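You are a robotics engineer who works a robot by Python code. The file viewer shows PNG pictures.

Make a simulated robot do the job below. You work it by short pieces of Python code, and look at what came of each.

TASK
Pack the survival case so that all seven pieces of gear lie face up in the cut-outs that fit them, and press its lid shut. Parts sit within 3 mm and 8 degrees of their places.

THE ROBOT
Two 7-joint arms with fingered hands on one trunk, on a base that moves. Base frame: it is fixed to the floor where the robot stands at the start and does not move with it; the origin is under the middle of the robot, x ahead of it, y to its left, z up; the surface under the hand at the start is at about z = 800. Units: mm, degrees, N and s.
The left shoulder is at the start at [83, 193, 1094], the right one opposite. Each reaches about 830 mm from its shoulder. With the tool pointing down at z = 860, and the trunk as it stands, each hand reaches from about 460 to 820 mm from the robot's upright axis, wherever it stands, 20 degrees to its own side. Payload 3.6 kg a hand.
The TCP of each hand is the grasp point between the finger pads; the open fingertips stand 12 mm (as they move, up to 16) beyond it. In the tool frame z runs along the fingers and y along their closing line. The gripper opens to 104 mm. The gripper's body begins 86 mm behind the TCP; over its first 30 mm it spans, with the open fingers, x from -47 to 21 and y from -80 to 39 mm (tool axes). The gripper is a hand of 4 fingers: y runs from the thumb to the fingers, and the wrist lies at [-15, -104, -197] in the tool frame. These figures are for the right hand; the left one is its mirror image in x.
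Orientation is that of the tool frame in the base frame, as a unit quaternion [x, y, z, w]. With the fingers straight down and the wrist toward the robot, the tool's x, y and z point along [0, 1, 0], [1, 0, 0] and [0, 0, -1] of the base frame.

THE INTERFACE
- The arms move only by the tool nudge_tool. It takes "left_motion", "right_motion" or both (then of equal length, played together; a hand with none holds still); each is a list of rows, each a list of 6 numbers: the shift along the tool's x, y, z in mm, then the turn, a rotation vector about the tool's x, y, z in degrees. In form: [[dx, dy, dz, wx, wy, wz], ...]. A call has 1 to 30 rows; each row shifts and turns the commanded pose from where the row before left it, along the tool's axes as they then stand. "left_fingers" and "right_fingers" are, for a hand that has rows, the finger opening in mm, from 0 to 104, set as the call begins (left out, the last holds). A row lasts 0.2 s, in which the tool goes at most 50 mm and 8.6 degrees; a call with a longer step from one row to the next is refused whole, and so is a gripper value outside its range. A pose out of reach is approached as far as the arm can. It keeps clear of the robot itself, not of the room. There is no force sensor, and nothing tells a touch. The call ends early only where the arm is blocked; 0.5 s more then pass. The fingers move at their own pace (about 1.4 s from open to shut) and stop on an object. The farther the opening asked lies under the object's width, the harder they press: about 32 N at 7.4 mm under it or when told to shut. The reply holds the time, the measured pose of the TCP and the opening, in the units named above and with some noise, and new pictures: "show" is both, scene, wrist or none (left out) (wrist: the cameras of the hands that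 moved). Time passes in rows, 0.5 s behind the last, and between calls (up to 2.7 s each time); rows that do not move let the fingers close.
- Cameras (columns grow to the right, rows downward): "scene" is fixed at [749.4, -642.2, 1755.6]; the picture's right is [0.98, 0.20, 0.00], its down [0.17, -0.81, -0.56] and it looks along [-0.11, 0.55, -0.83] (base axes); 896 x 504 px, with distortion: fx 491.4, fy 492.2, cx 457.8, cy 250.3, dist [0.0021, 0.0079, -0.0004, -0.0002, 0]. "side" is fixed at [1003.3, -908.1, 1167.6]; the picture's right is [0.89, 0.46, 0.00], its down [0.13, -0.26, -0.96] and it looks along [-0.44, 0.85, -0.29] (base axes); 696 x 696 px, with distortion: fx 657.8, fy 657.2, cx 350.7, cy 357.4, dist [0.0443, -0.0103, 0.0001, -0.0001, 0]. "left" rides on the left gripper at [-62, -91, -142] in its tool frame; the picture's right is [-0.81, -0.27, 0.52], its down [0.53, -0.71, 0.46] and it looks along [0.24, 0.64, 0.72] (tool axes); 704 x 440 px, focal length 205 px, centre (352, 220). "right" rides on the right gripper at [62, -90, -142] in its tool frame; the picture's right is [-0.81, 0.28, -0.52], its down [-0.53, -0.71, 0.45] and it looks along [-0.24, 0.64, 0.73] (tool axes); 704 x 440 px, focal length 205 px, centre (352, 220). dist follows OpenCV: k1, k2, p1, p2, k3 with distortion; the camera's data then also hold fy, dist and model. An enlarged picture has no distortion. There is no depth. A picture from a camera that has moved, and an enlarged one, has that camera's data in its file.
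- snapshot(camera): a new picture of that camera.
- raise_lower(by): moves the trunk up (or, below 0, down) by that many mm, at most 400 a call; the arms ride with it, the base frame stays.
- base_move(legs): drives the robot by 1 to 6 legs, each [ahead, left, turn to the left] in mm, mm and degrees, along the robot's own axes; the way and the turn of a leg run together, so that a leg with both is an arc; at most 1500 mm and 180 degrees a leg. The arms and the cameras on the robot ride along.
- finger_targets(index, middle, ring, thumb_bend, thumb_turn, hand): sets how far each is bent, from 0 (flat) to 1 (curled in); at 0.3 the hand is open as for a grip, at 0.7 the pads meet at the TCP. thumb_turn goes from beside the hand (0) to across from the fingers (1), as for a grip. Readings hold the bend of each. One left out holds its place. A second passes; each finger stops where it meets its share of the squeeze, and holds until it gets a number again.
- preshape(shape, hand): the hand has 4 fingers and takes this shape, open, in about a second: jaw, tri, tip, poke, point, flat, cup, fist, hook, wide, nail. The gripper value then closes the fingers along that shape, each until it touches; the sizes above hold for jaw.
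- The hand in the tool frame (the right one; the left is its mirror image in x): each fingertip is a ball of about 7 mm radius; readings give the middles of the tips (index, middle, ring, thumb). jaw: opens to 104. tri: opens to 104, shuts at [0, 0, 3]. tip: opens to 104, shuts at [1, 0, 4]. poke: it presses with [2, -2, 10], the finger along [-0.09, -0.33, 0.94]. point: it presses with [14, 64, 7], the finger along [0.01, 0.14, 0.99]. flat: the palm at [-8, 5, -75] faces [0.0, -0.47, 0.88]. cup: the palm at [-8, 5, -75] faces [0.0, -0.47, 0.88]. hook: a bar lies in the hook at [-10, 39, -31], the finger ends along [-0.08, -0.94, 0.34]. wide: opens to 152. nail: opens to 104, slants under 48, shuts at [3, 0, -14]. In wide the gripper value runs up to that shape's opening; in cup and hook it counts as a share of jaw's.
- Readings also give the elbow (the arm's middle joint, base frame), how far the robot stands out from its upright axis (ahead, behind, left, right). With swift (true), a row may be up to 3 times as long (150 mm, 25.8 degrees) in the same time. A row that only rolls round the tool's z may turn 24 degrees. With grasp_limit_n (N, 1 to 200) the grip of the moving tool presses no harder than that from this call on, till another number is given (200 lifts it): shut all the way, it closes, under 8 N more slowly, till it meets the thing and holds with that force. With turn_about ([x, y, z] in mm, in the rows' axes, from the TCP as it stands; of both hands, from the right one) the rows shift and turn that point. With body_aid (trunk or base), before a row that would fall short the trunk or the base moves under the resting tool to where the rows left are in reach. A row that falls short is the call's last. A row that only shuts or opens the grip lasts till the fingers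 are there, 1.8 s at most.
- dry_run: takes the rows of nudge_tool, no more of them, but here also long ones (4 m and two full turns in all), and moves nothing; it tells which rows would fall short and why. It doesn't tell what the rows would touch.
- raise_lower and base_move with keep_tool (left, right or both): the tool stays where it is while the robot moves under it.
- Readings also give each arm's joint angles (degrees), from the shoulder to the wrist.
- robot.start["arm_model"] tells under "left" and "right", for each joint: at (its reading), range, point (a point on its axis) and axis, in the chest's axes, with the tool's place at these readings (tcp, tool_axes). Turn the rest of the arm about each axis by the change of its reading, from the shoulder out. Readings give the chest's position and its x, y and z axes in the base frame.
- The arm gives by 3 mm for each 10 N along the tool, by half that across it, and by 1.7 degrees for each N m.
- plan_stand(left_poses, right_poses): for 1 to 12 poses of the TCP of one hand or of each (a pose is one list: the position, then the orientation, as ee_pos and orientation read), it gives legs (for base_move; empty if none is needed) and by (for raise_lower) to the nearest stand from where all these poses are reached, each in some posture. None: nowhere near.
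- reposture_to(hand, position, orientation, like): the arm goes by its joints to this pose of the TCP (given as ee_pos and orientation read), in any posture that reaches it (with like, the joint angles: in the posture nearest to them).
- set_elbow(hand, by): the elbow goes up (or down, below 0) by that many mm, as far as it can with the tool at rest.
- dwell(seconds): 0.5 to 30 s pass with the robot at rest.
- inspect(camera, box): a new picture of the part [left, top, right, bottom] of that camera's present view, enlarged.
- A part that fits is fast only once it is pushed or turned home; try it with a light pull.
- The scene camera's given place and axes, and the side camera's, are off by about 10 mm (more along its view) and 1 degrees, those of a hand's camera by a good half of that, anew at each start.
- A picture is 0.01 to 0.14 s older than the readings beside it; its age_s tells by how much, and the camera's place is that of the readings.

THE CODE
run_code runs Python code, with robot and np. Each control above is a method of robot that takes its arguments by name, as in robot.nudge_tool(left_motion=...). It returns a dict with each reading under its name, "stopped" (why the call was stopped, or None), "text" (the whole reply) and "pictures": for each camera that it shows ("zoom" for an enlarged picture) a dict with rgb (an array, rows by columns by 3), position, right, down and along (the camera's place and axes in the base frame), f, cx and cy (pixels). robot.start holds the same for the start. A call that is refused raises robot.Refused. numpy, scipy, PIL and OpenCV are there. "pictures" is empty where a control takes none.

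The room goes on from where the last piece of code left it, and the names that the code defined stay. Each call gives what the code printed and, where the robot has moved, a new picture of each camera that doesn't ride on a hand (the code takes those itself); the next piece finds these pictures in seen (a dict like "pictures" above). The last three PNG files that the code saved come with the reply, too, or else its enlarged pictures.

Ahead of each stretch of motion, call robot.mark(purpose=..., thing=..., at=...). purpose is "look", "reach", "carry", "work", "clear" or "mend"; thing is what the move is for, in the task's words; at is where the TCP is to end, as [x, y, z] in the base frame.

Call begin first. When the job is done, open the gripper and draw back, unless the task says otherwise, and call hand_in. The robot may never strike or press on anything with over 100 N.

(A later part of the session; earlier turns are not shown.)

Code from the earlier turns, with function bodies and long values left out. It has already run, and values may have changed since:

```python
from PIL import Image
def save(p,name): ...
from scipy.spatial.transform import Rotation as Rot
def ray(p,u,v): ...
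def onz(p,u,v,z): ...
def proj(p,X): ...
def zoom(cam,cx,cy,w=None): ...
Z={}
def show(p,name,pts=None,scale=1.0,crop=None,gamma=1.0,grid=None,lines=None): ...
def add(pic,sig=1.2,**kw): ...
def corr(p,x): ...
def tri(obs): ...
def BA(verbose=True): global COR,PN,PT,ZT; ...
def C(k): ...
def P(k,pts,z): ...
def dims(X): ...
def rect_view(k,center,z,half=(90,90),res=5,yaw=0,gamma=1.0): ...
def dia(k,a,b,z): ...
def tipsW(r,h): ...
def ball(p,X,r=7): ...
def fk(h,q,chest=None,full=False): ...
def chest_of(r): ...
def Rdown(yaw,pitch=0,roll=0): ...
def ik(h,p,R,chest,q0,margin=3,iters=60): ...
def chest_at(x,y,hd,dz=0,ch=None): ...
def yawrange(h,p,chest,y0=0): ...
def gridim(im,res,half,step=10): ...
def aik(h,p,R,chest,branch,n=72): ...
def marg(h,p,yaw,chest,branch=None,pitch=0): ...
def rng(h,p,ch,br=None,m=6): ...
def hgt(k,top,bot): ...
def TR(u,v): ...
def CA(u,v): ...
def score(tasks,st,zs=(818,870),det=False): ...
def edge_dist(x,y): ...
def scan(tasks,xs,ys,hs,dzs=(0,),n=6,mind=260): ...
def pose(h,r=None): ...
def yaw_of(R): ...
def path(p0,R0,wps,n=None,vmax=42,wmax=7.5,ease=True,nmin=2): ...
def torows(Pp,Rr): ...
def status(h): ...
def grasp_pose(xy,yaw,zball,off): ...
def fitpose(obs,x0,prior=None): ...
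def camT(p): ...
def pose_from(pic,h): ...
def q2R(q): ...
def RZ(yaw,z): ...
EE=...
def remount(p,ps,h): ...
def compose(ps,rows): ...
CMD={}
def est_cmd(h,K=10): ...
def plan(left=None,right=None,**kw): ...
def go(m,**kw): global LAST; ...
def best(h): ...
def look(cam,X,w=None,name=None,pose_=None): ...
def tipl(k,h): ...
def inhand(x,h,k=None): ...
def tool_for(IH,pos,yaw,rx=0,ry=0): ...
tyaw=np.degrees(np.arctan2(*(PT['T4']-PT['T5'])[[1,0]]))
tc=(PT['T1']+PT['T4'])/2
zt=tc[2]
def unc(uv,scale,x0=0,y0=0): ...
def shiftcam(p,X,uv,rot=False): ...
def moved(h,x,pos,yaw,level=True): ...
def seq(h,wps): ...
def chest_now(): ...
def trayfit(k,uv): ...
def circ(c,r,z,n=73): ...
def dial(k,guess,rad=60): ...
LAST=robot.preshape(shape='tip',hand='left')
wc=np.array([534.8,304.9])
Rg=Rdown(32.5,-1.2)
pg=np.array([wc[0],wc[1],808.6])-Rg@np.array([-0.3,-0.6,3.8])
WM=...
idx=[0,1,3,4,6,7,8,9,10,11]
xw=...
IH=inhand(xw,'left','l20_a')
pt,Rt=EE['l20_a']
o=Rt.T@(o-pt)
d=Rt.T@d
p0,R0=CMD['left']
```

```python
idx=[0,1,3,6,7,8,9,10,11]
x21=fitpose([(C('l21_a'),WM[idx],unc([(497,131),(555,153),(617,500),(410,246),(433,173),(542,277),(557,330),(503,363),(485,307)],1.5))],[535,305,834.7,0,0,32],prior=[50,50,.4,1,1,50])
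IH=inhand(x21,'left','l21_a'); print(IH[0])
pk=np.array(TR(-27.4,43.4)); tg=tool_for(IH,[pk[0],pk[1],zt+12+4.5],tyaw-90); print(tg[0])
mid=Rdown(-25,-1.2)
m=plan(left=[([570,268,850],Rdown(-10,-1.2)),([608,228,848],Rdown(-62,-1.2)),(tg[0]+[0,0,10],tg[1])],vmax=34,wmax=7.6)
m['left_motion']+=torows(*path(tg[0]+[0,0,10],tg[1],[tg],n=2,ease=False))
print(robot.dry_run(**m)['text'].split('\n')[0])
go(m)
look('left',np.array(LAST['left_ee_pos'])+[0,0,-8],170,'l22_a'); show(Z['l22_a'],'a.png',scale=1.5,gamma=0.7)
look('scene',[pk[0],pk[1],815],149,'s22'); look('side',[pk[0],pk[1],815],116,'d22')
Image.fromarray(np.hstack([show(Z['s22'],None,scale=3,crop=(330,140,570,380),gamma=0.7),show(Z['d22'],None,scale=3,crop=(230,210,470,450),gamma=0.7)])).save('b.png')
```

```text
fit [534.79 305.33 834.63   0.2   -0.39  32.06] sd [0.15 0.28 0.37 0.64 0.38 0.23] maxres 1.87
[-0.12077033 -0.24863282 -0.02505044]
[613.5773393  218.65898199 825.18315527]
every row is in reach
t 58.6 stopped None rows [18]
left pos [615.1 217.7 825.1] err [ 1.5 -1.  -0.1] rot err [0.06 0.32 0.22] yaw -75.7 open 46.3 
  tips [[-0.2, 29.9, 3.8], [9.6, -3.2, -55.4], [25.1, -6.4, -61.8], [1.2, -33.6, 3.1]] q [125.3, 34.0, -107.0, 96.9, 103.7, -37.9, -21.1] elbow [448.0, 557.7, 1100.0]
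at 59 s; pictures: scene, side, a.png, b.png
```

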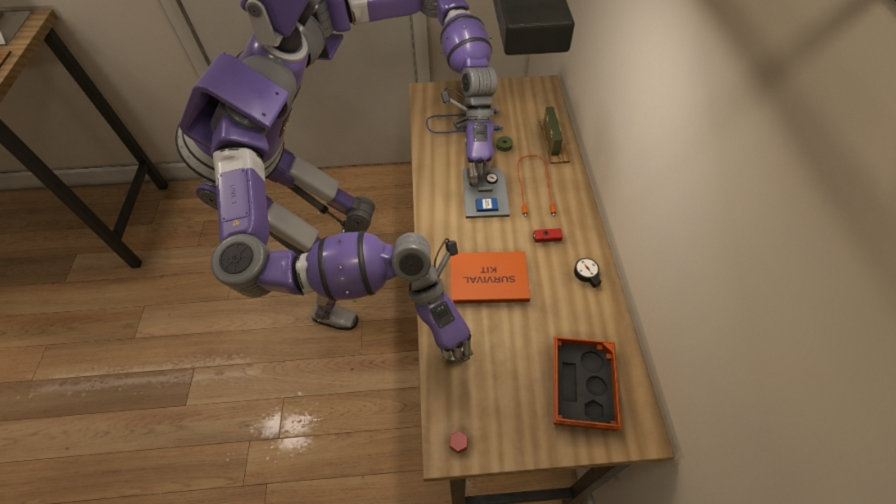

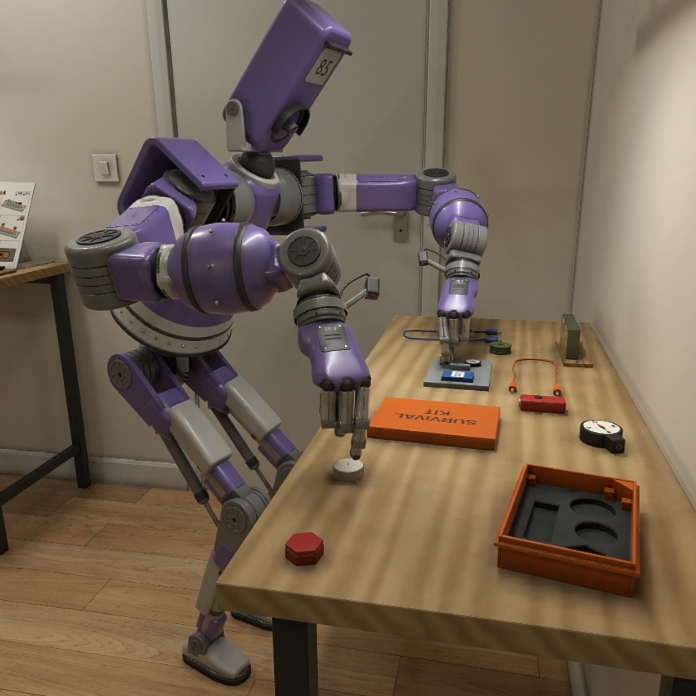

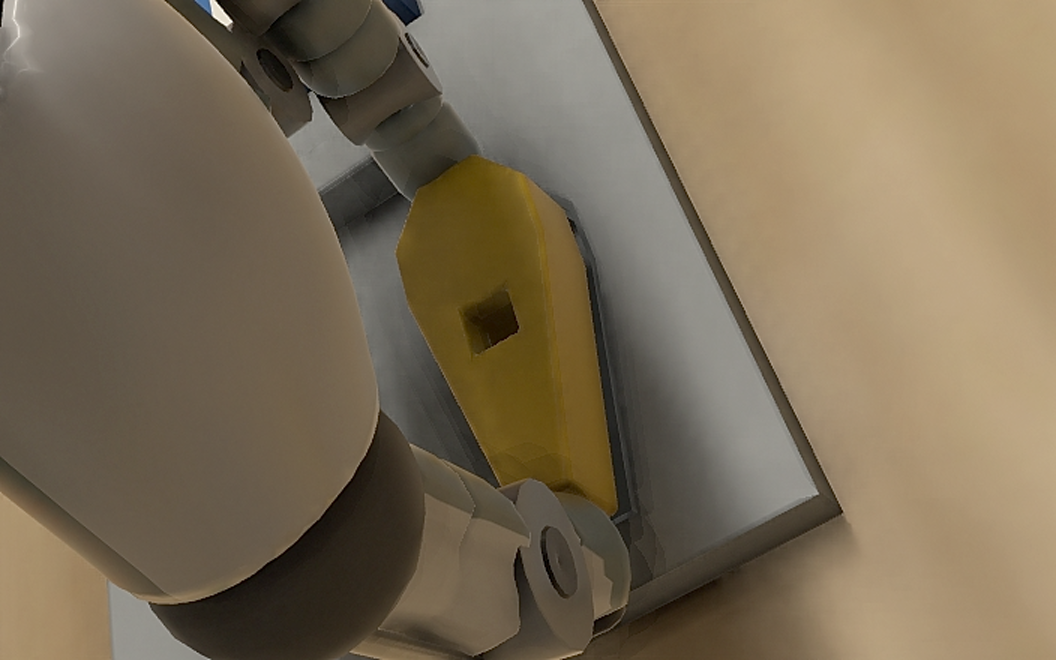

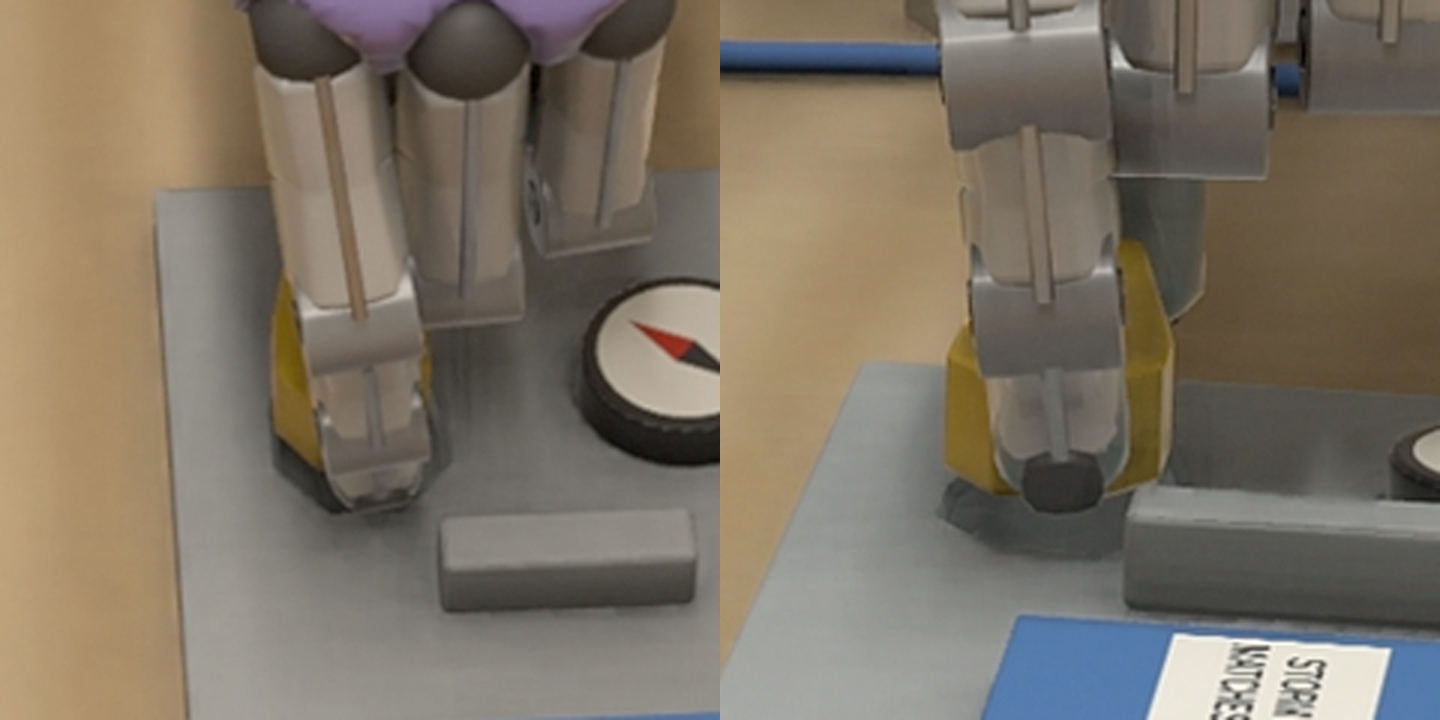

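```python
def TRz(uv,z): return np.array([TR(u,v)+[z] for u,v in uv])
wp=[((x-390)/6-0.2,(540-y)/6) for x,y in [(193,112),(262,112),(304,328),(304,394),(263,447),(190,447),(150,394),(149,328),(193,112)]]
WP=TRz(wp,zt); trayO=np.array([PT[n] for n in ['T1','T2','T3','T4','T5','T1']])+[-0.5,0,0]
def Rx(x): return Rot.from_euler('xyz',x[3:],degrees=True).as_matrix()
def prism(x,M,h):
    top=np.vstack([M,M[:1]]); return [top@Rx(x).T+x[:3],(top-[0,0,h])@Rx(x).T+x[:3]]
def heldpose(h,IH):
    pt,Rt=best(h); return np.r_[pt+Rt@IH[0],Rot.from_matrix(Rt@IH[1]).as_euler('xyz',degrees=True)]
xh=heldpose('left',IH); print(xh.round(2),pk)
WB=WM-[0,0,12]
os_=(C('s22'),[WB[1],WB[0]],unc([(276,433),(326,474)],3,330,140))
od_=(C('d22'),[WM[1],WB[1],WM[6],WB[6]],unc([(946-720,357),(945-720,468),(1166-720,367),(1162-720,482)],3,230,210))
pl=shiftcam(C('l22_a'),[trayO[0],WP[7],WP[6]],unc([(820,494),(594,262),(578,203)],1.5))
ol_=(pl,np.vstack([WM[[0,1,6,7,8,9,10,11]],WB[[3]]]),unc([(475,155),(526,175),(396,256),(418,191),(508,287),(520,335),(473,360),(457,311),(617,513)],1.5))
xa=fitpose([os_,od_,ol_],xh,prior=[3,3,1,1.5,1.5,3])
def ov(p,x,**kw): return show(p,None,lines=[proj(p,L) for L in prism(x,WM[:8],12)+[WP,trayO]],**kw)
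Image.fromarray(ov(pl,xa,scale=1.5,gamma=0.7)).save('a.png')
Image.fromarray(np.hstack([ov(C('s22'),xa,scale=3,crop=(330,140,570,380),gamma=0.7),ov(C('d22'),xa,scale=3,crop=(230,210,470,450),gamma=0.7)])).save('b.png')
```

```text
[614.16 218.39 825.16  -0.15   0.07 -76.23] [613.39986146 218.87128386]
cam shift [ 1.95  0.48 -1.37 -0.04  0.08 -0.07] res 3.12
fit [611.89 220.81 825.14   0.66   0.59 -77.63] sd [0.11 0.09 0.18 0.47 0.52 0.27] maxres 2.31
at 59 s; pictures: a.png, b.png
```

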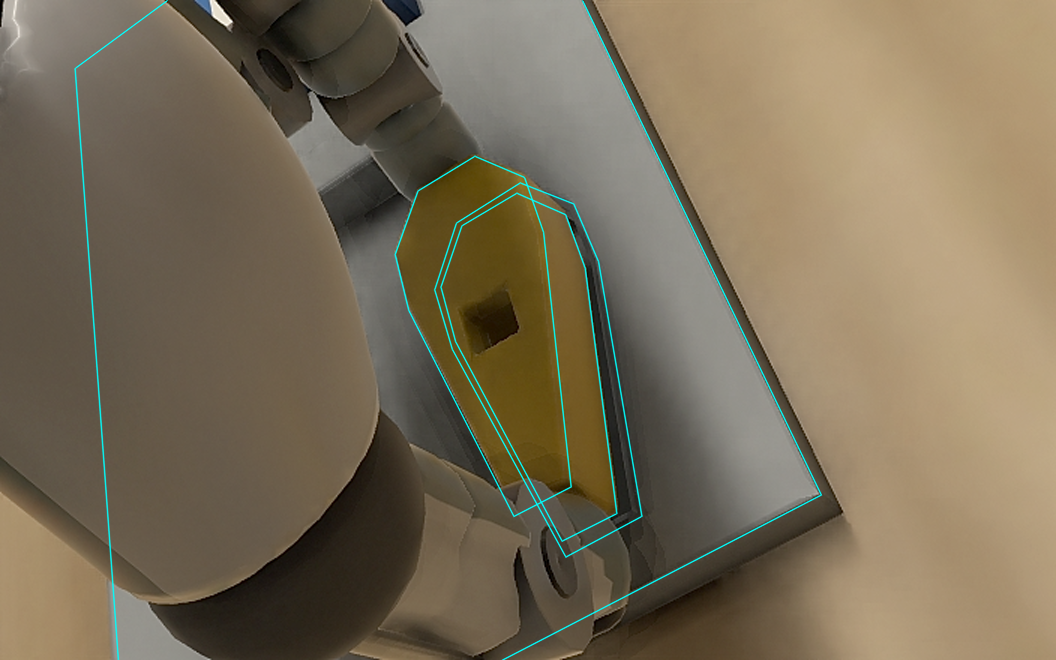

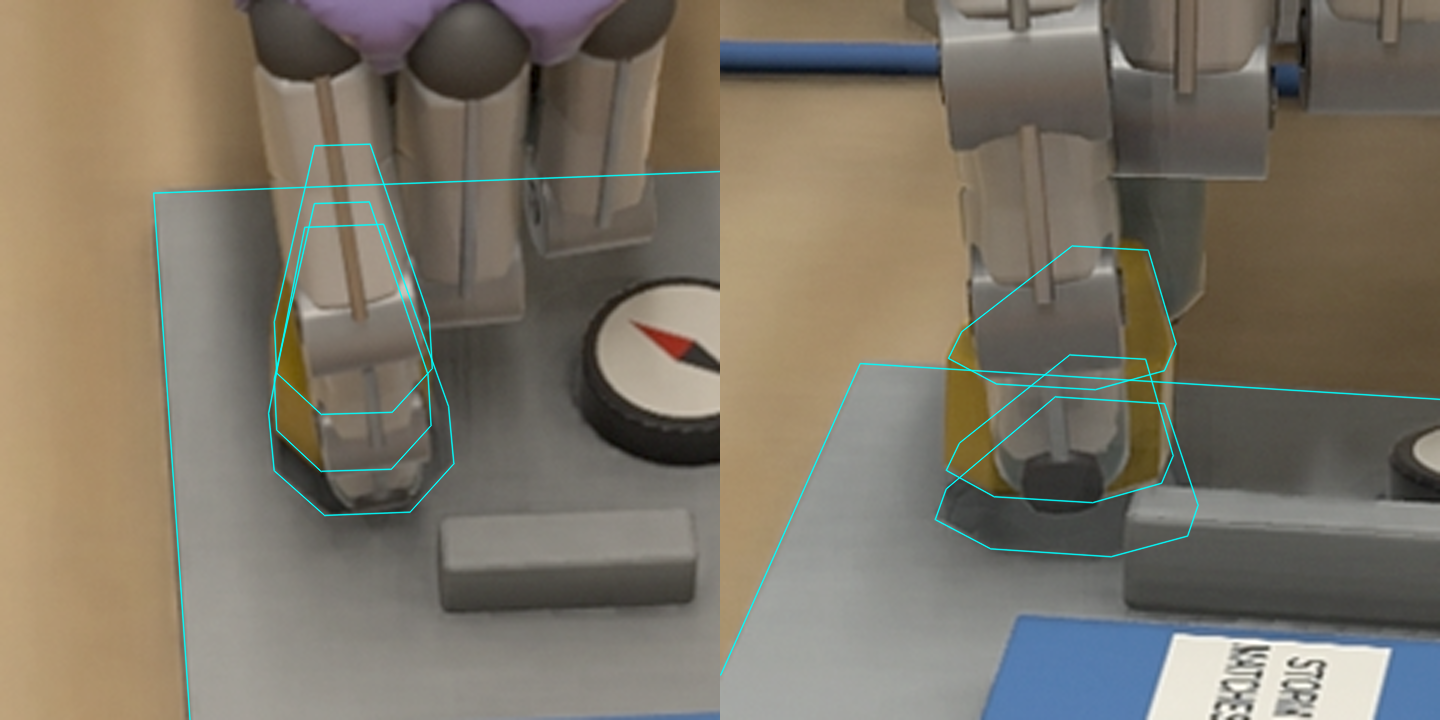

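```python
a=moved('left',xa,[pk[0]+0.3,pk[1]-0.2,zt+12+3],tyaw-90,level=False); b=(a[0]+[0,0,-2.2],a[1])
go(seq('left',[a,b]))
look('left',np.array(LAST['left_ee_pos'])+[0,0,-8],170,'l23_a'); 
look('scene',[pk[0],pk[1],815],149,'s23'); look('side',[pk[0],pk[1],815],116,'d23')
xe=np.r_[pk,zt+12+0.8,xa[3],xa[4],tyaw-90]
show(Z['l23_a'],'a.png',scale=1.5,gamma=0.6)
Image.fromarray(np.hstack([ov(C('s23'),xe,scale=3,crop=(330,140,570,380),gamma=0.7),ov(C('d23'),xe,scale=3,crop=(230,210,470,450),gamma=0.7)])).save('b.png')
```

```text
t 59.3 stopped None rows [2]
left pos [614.6 216.2 820.9] err [-0.8 -0.4 -0.6] rot err [-0.04  0.2  -0.03] yaw -74.7 open 46.0 
  tips [[-0.2, 29.9, 3.8], [9.6, -3.2, -55.4], [25.1, -6.4, -61.8], [1.2, -33.6, 3.1]] q [127.2, 33.4, -109.5, 97.3, 103.9, -35.9, -19.3] elbow [452.3, 556.2, 1104.1]
at 59 s; pictures: scene, side, a.png, b.png
```

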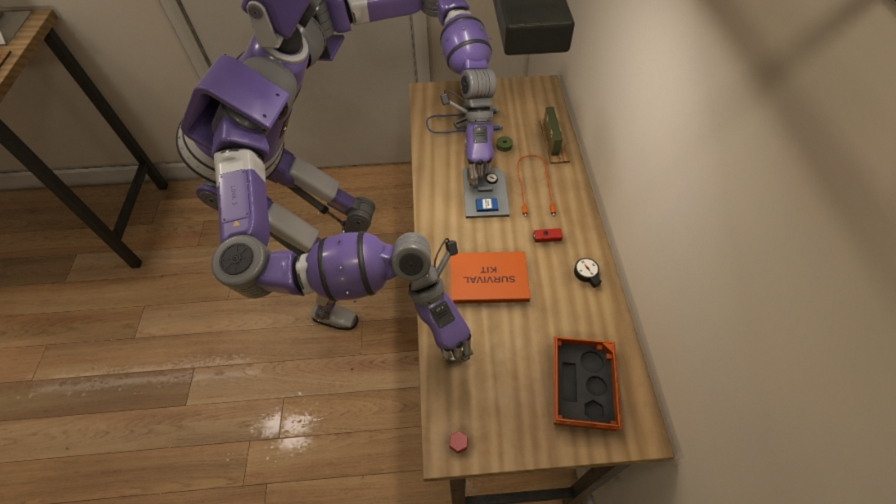

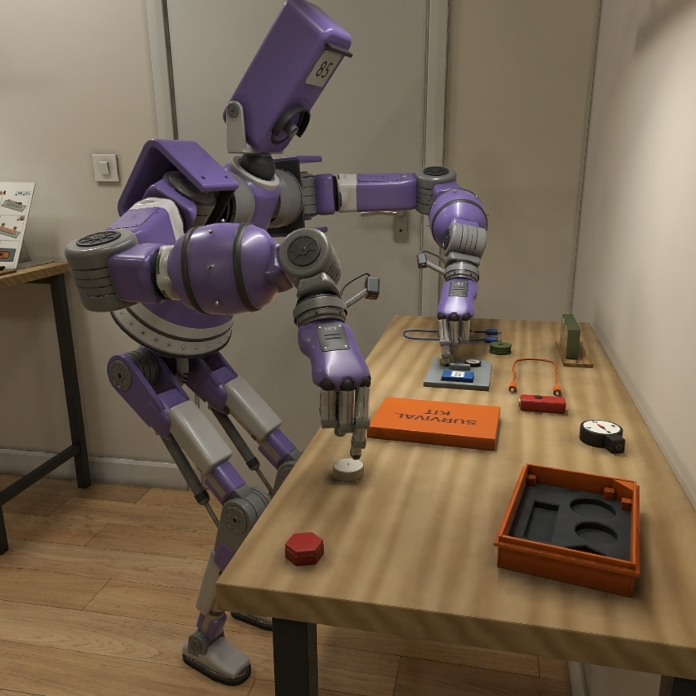

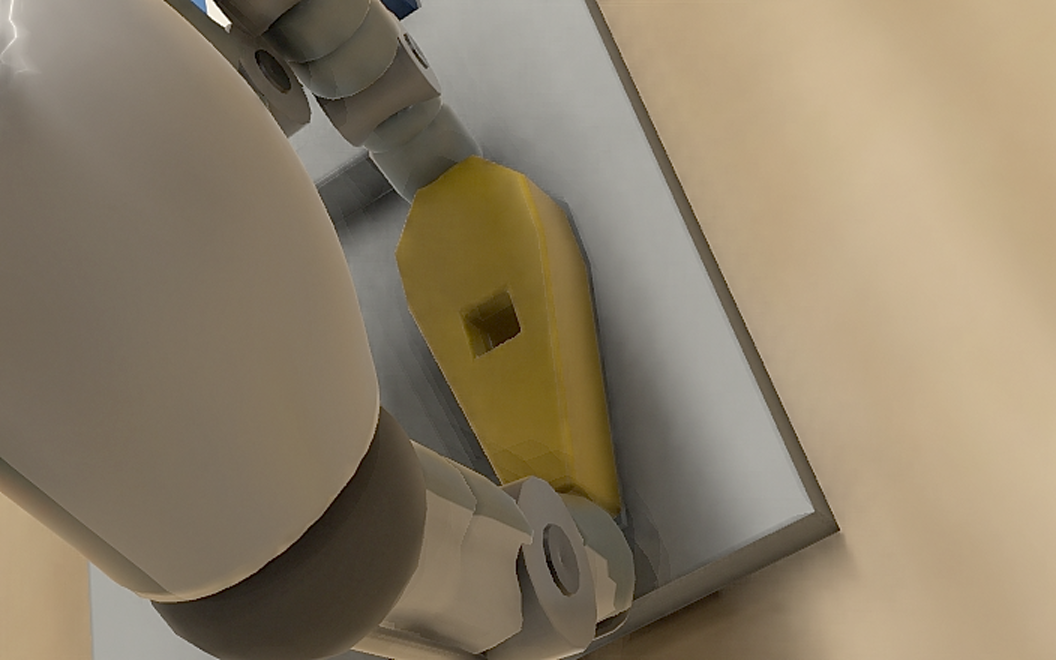

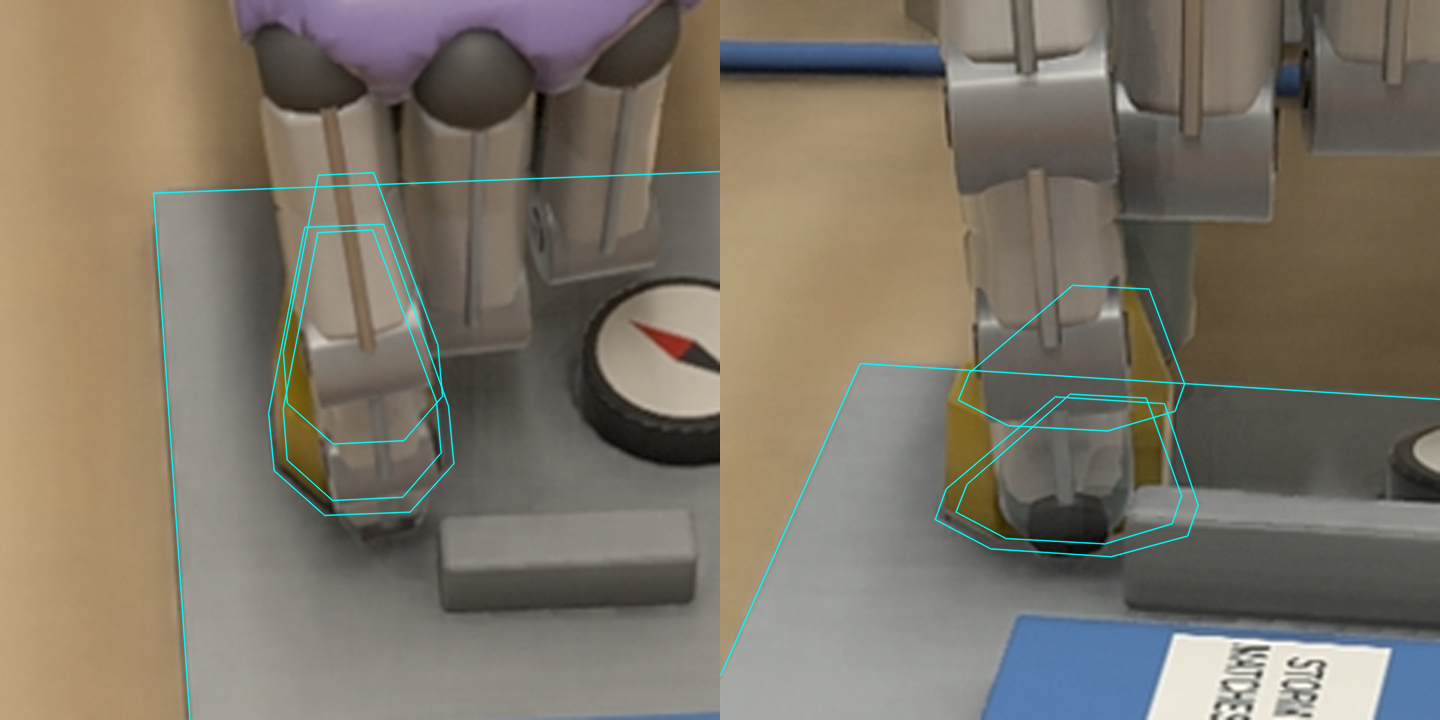

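```python
p,R=CMD['left']; uu=np.array([np.cos(np.radians(tyaw)),np.sin(np.radians(tyaw)),0]); R2=Rot.from_euler('z',-0.5,degrees=True).as_matrix()@R
go(seq('left',[(p+1.4*uu+[0,0,0.2],R2),(p+1.4*uu+[0,0,-0.4],R2)]))
look('left',np.array(LAST['left_ee_pos'])+[0,0,-8],170,'l24_a'); 
look('scene',[pk[0],pk[1],815],149,'s24'); look('side',[pk[0],pk[1],815],116,'d24')
xe=np.r_[pk,zt+12+0.4,xa[3],xa[4],tyaw-90]
show(Z['l24_a'],'a.png',scale=1.5,gamma=0.6)
Image.fromarray(np.hstack([ov(C('s24'),xe,scale=3,crop=(330,140,570,380),gamma=0.7),ov(C('d24'),xe,scale=3,crop=(230,210,470,450),gamma=0.7)])).save('b.png')
```

```text
t 59.9 stopped None rows [2]
left pos [614.6 216.2 820.7] err [-2.2 -0.7 -0.4] rot err [ 0.08  0.21 -0.  ] yaw -75.2 open 46.0 
  tips [[-0.2, 29.9, 3.8], [9.6, -3.2, -55.4], [25.1, -6.4, -61.8], [1.2, -33.6, 3.1]] q [126.9, 33.2, -109.1, 96.8, 104.4, -36.4, -20.3] elbow [454.8, 554.3, 1098.4]
at 60 s; pictures: scene, side, a.png, b.png
```

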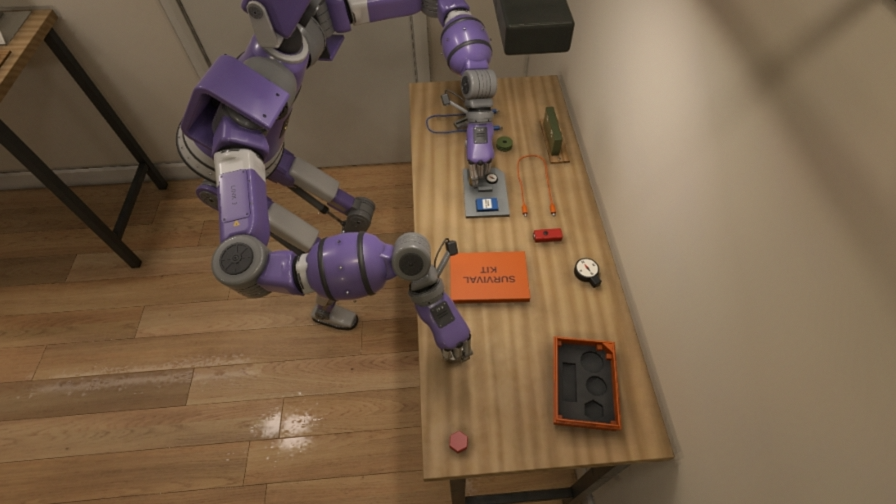

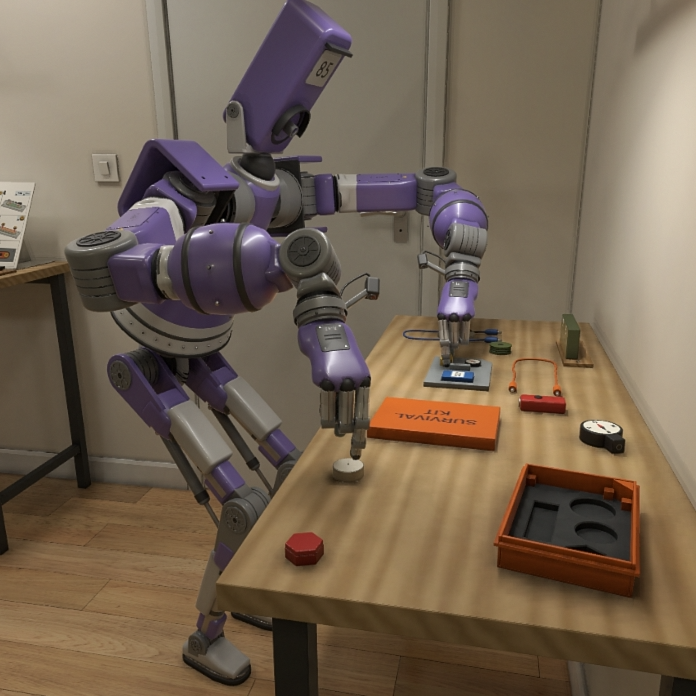

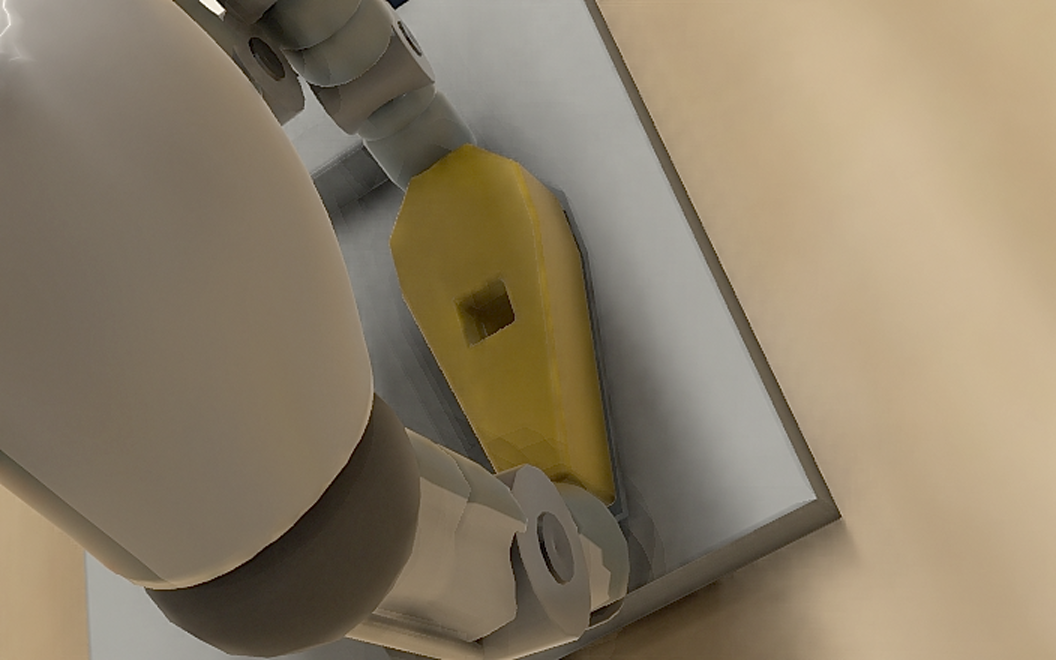

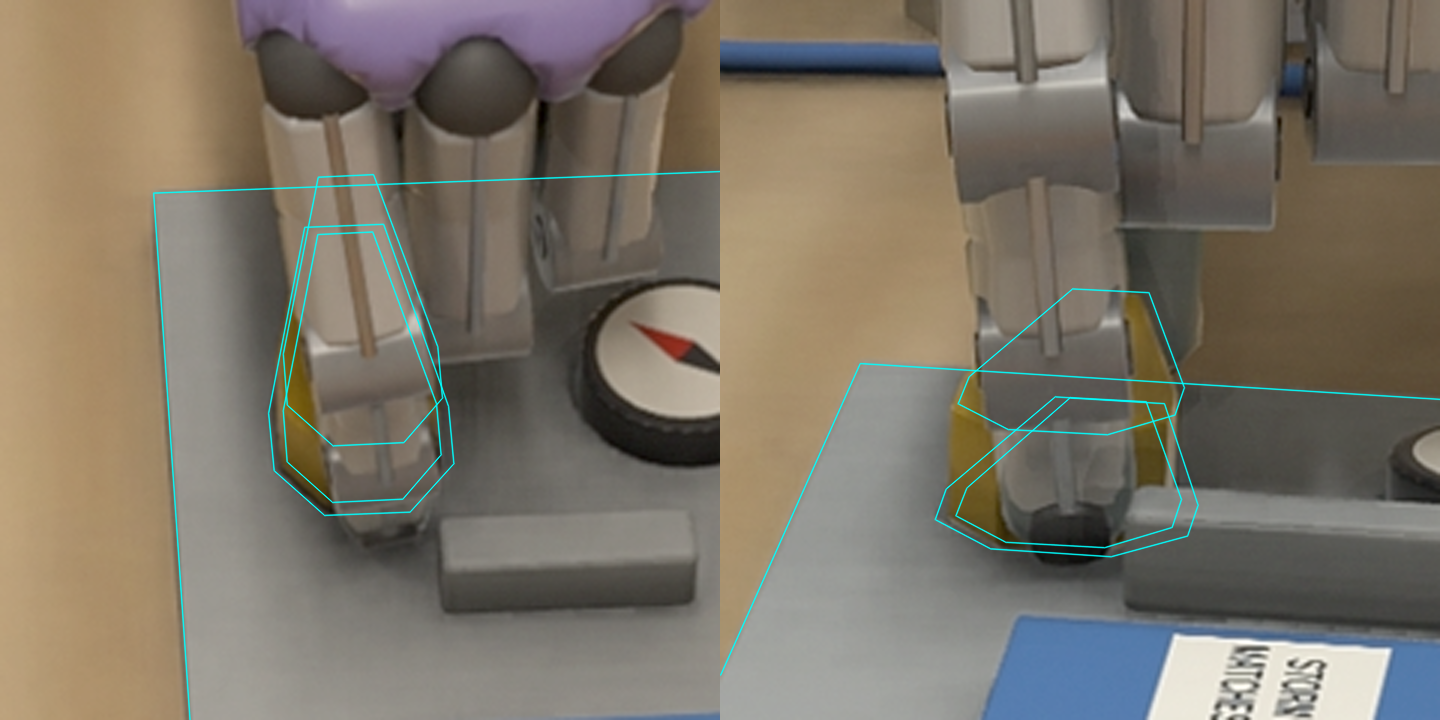

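```python
p,R=CMD['left']
robot.mark(purpose="clear",thing="whistle",at=(p+[0,0,30]).round().tolist())
go(seq('left',[(p+0.5*uu,R),(p+0.5*uu,R)]),left_fingers=60)
look('left',np.array(LAST['left_ee_pos'])+[0,0,-8],170,'l25_a'); 
look('scene',[pk[0],pk[1],815],149,'s25'); look('side',[pk[0],pk[1],815],116,'d25')
xe=np.r_[pk,814.2,0,0,tyaw-90]
show(Z['l25_a'],'a.png',scale=1.5,gamma=0.6)
Image.fromarray(np.hstack([ov(C('s25'),xe,scale=3,crop=(330,140,570,380),gamma=0.7),ov(C('d25'),xe,scale=3,crop=(230,210,470,450),gamma=0.7)])).save('b.png')
```

```text
t 61.6 stopped None rows [2]
left pos [617.3 215.8 820.1] err [ 0.  -1.2 -1. ] rot err [ 0.08  0.21 -0.  ] yaw -75.2 open 58.9 
  tips [[0.1, 36.3, 4.3], [8.8, -4.1, -47.7], [24.9, -6.8, -56.0], [-0.3, -37.0, 3.2]] q [126.7, 33.2, -109.0, 96.6, 104.5, -36.4, -20.6] elbow [452.0, 556.8, 1101.3]
at 62 s; pictures: scene, side, a.png, b.png
```

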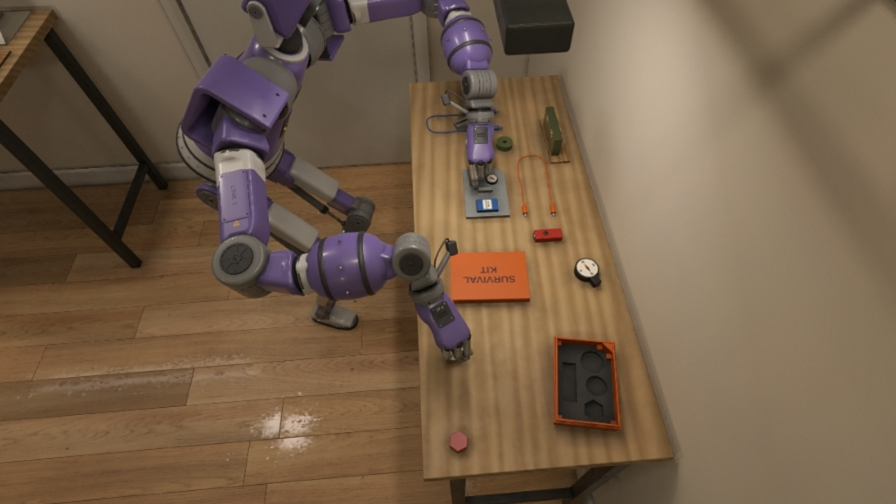

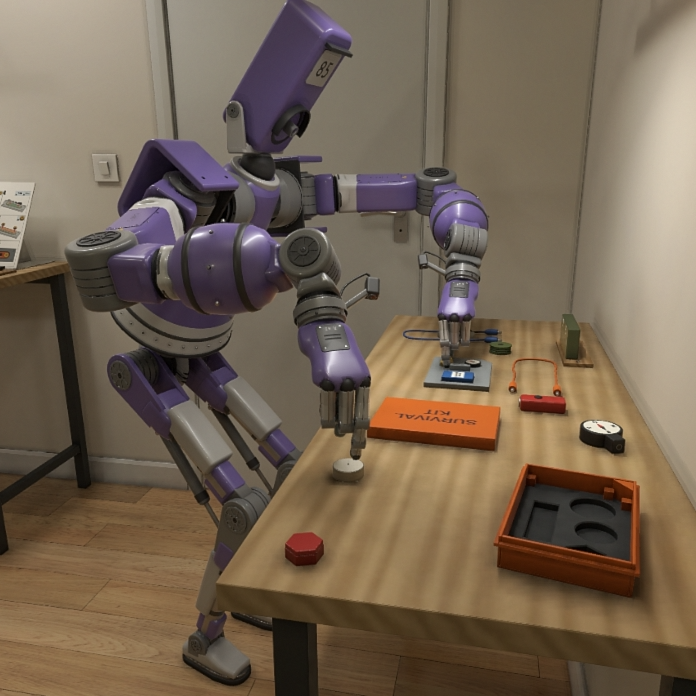

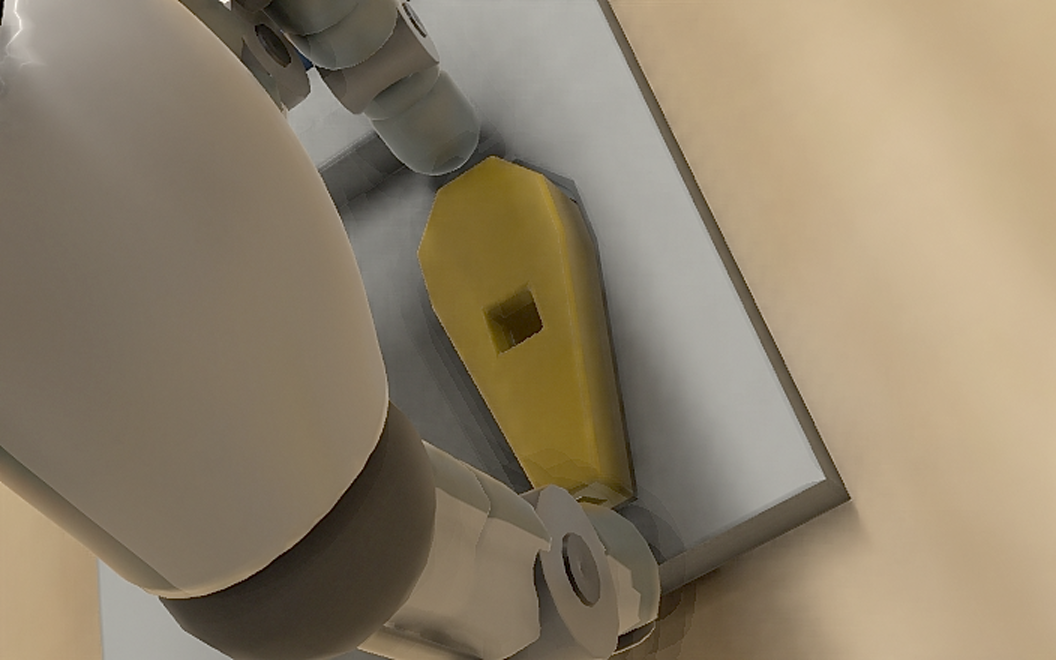

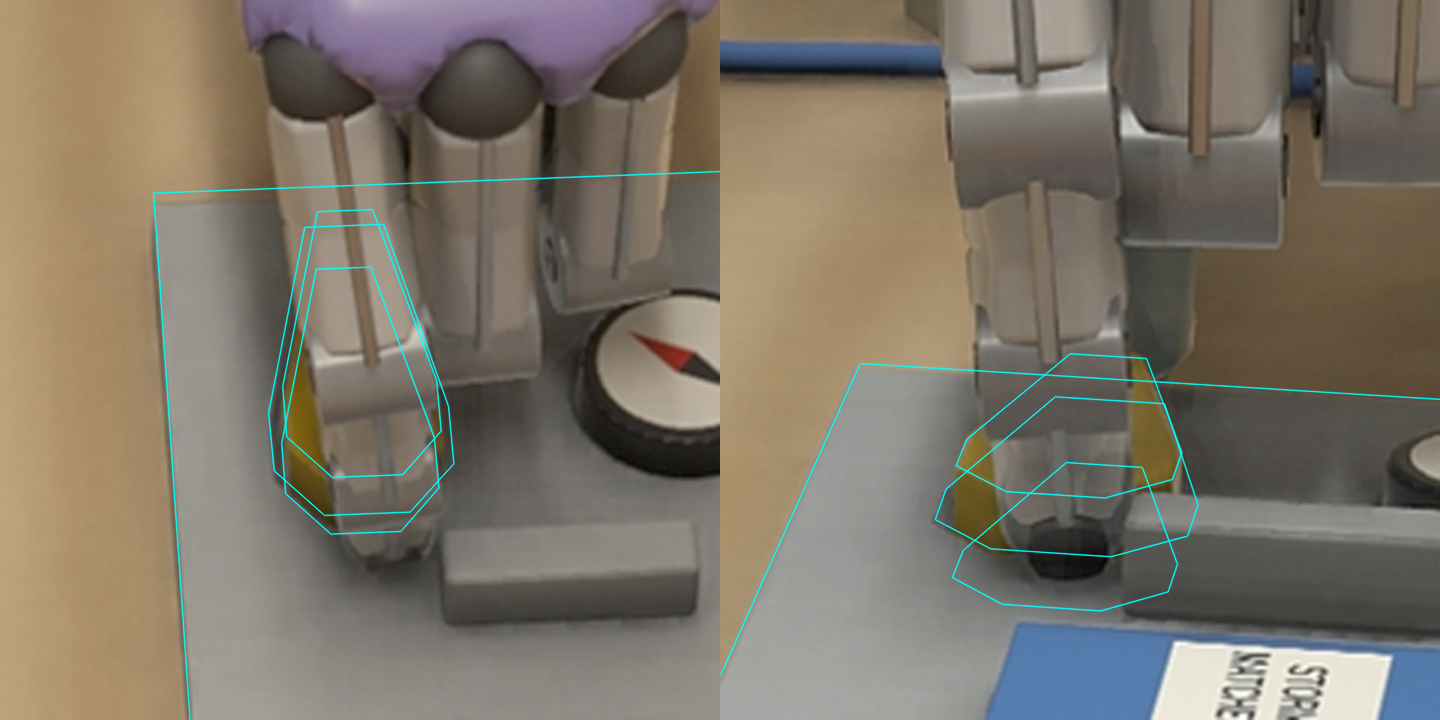

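```python
p,R=CMD['left']
go(seq('left',[(p+[0,0,8],R),(p+[0,0,24],R)]))
fs=np.array([556.0,433.6]); Rg=Rdown(41.2,-0.8); ph=np.array([fs[0],fs[1],836])
m=plan(left=[([590,310,858],Rdown(-25,-1)),([562,415,852],Rdown(28,-1)),(ph,Rg)],vmax=38,wmax=7.7)
full={'left_motion':m['left_motion']+torows(*path(ph,Rg,[(ph-[0,0,24],Rg)]))}
print(robot.dry_run(**full)['text'].split('\n')[0])
robot.mark(purpose="reach",thing="fire steel",at=[556,434,812])
go(m,left_fingers=88)
look('left',[556,434,812],190,'l26_a'); show(Z['l26_a'],'a.png',scale=1.5,lines=tipl('l26_a','left'))
look('scene',tc,149,'s26'); look('side',tc,116,'d26')
Image.fromarray(np.hstack([show(Z['s26'],None,scale=2,crop=(280,90,620,440)),show(Z['d26'],None,scale=1.6,crop=(110,150,580,587))[:700]])).save('b.png')
```

```text
t 62.5 stopped None rows [2]
left pos [618.9 216.1 845.7] err [ 1.6 -0.9  0.6] rot err [ 0.08  0.21 -0.  ] yaw -75.2 open 61.3 
  tips [[-0.1, 36.9, 4.3], [9.0, -4.2, -46.9], [25.6, -6.5, -55.8], [0.2, -37.7, 3.1]] q [128.6, 33.7, -107.2, 97.2, 105.8, -39.1, -20.1] elbow [449.7, 556.8, 1109.2]
every row is in reach
t 66.2 stopped None rows [16]
left pos [555.3 433.1 836.6] err [-0.7 -0.5  0.6] rot err [-0.14  0.05 -0.23] yaw 41.0 open 90.5 
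  tips [[-0.2, 50.8, 4.1], [9.0, -4.2, -46.9], [25.6, -6.5, -55.8], [-0.1, -52.2, 2.5]] q [132.9, 52.7, -114.8, 132.2, 51.0, -93.9, 124.1] elbow [388.5, 638.3, 1114.2]
Traceback (most recent call last):
  File "code64", line 12, in <module>
    Image.fromarray(np.hstack([show(Z['s26'],None,scale=2,crop=(280,90,620,440)),show(Z['d26'],None,scale=1.6,crop=(110,150,580,587))[:700]])).save('b.png')
                    ~~~~~~~~~^^^^^^^^^^^^^^^^^^^^^^^^^^^^^^^^^^^^^^^^^^^^^^^^^^^^^^^^^^^^^^^^^^^^^^^^^^^^^^^^^^^^^^^^^^^^^^^^^^^^^^^^^^^^^^^^
ValueError: all the input array dimensions except for the concatenation axis must match exactly, but along dimension 0, the array at index 0 has size 700 and the array at index 1 has size 699
at 66 s; pictures: scene, side, a.png
```

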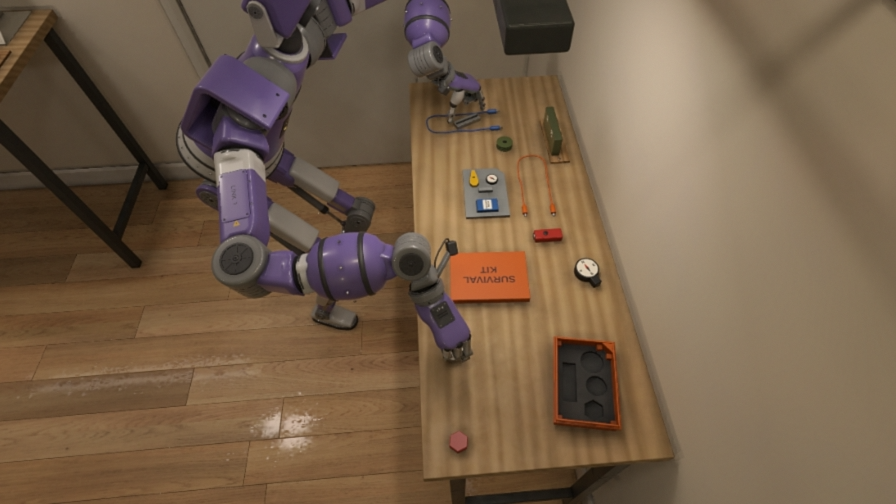

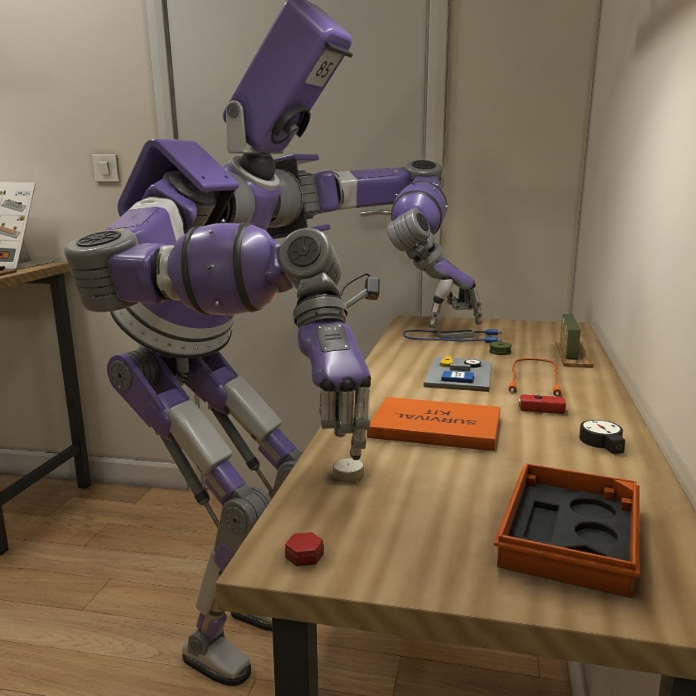

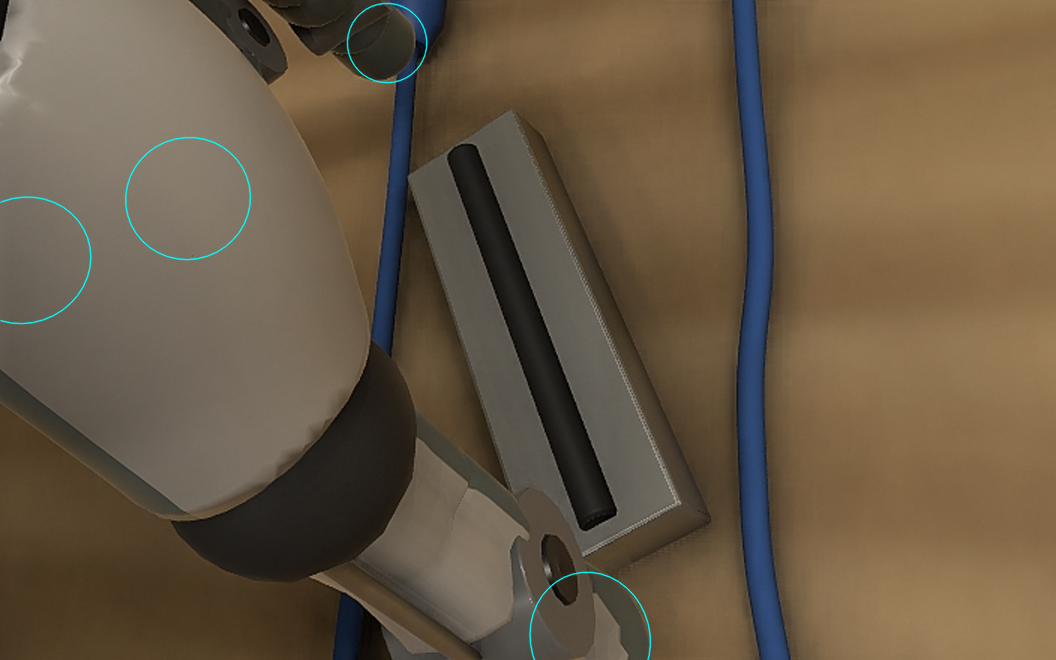

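```python
def hcat(ims):
    h=max(i.shape[0] for i in ims); return Image.fromarray(np.hstack([np.pad(i,((0,h-i.shape[0]),(0,0),(0,0))) for i in ims]))
hcat([show(Z['s26'],None,scale=2,crop=(280,90,620,440)),show(Z['d26'],None,scale=1.6,crop=(110,150,580,587))]).save('b.png')
X=P('l26_a',unc([(407,177),(513,109),(682,503)],1.5),812.4); print(X.round(1),dims(X)); fc=(X[0]+X[2])/2; fy=np.degrees(np.arctan2(*(X[1]-X[2])[[1,0]])); print(fc,fy)
look('right',[658.4,-259.4,812],130,'r26_a'); show(Z['r26_a'],'a.png',scale=1.5,lines=tipl('r26_a','right')+[proj(C('r26_a'),circ(PT['wick'],18.8,814.2))])
print(PT['wick'])
```

```text
[[576.9 469.1 812.4]
 [592.5 450.9 812.4]
 [535.6 401.2 812.4]] [23.9 75.6 79.5]
[556.25911654 435.15796739 812.4       ] 41.12625703807628
[ 657.99008467 -258.93750469  814.29231927]
at 66 s; pictures: b.png, a.png
```

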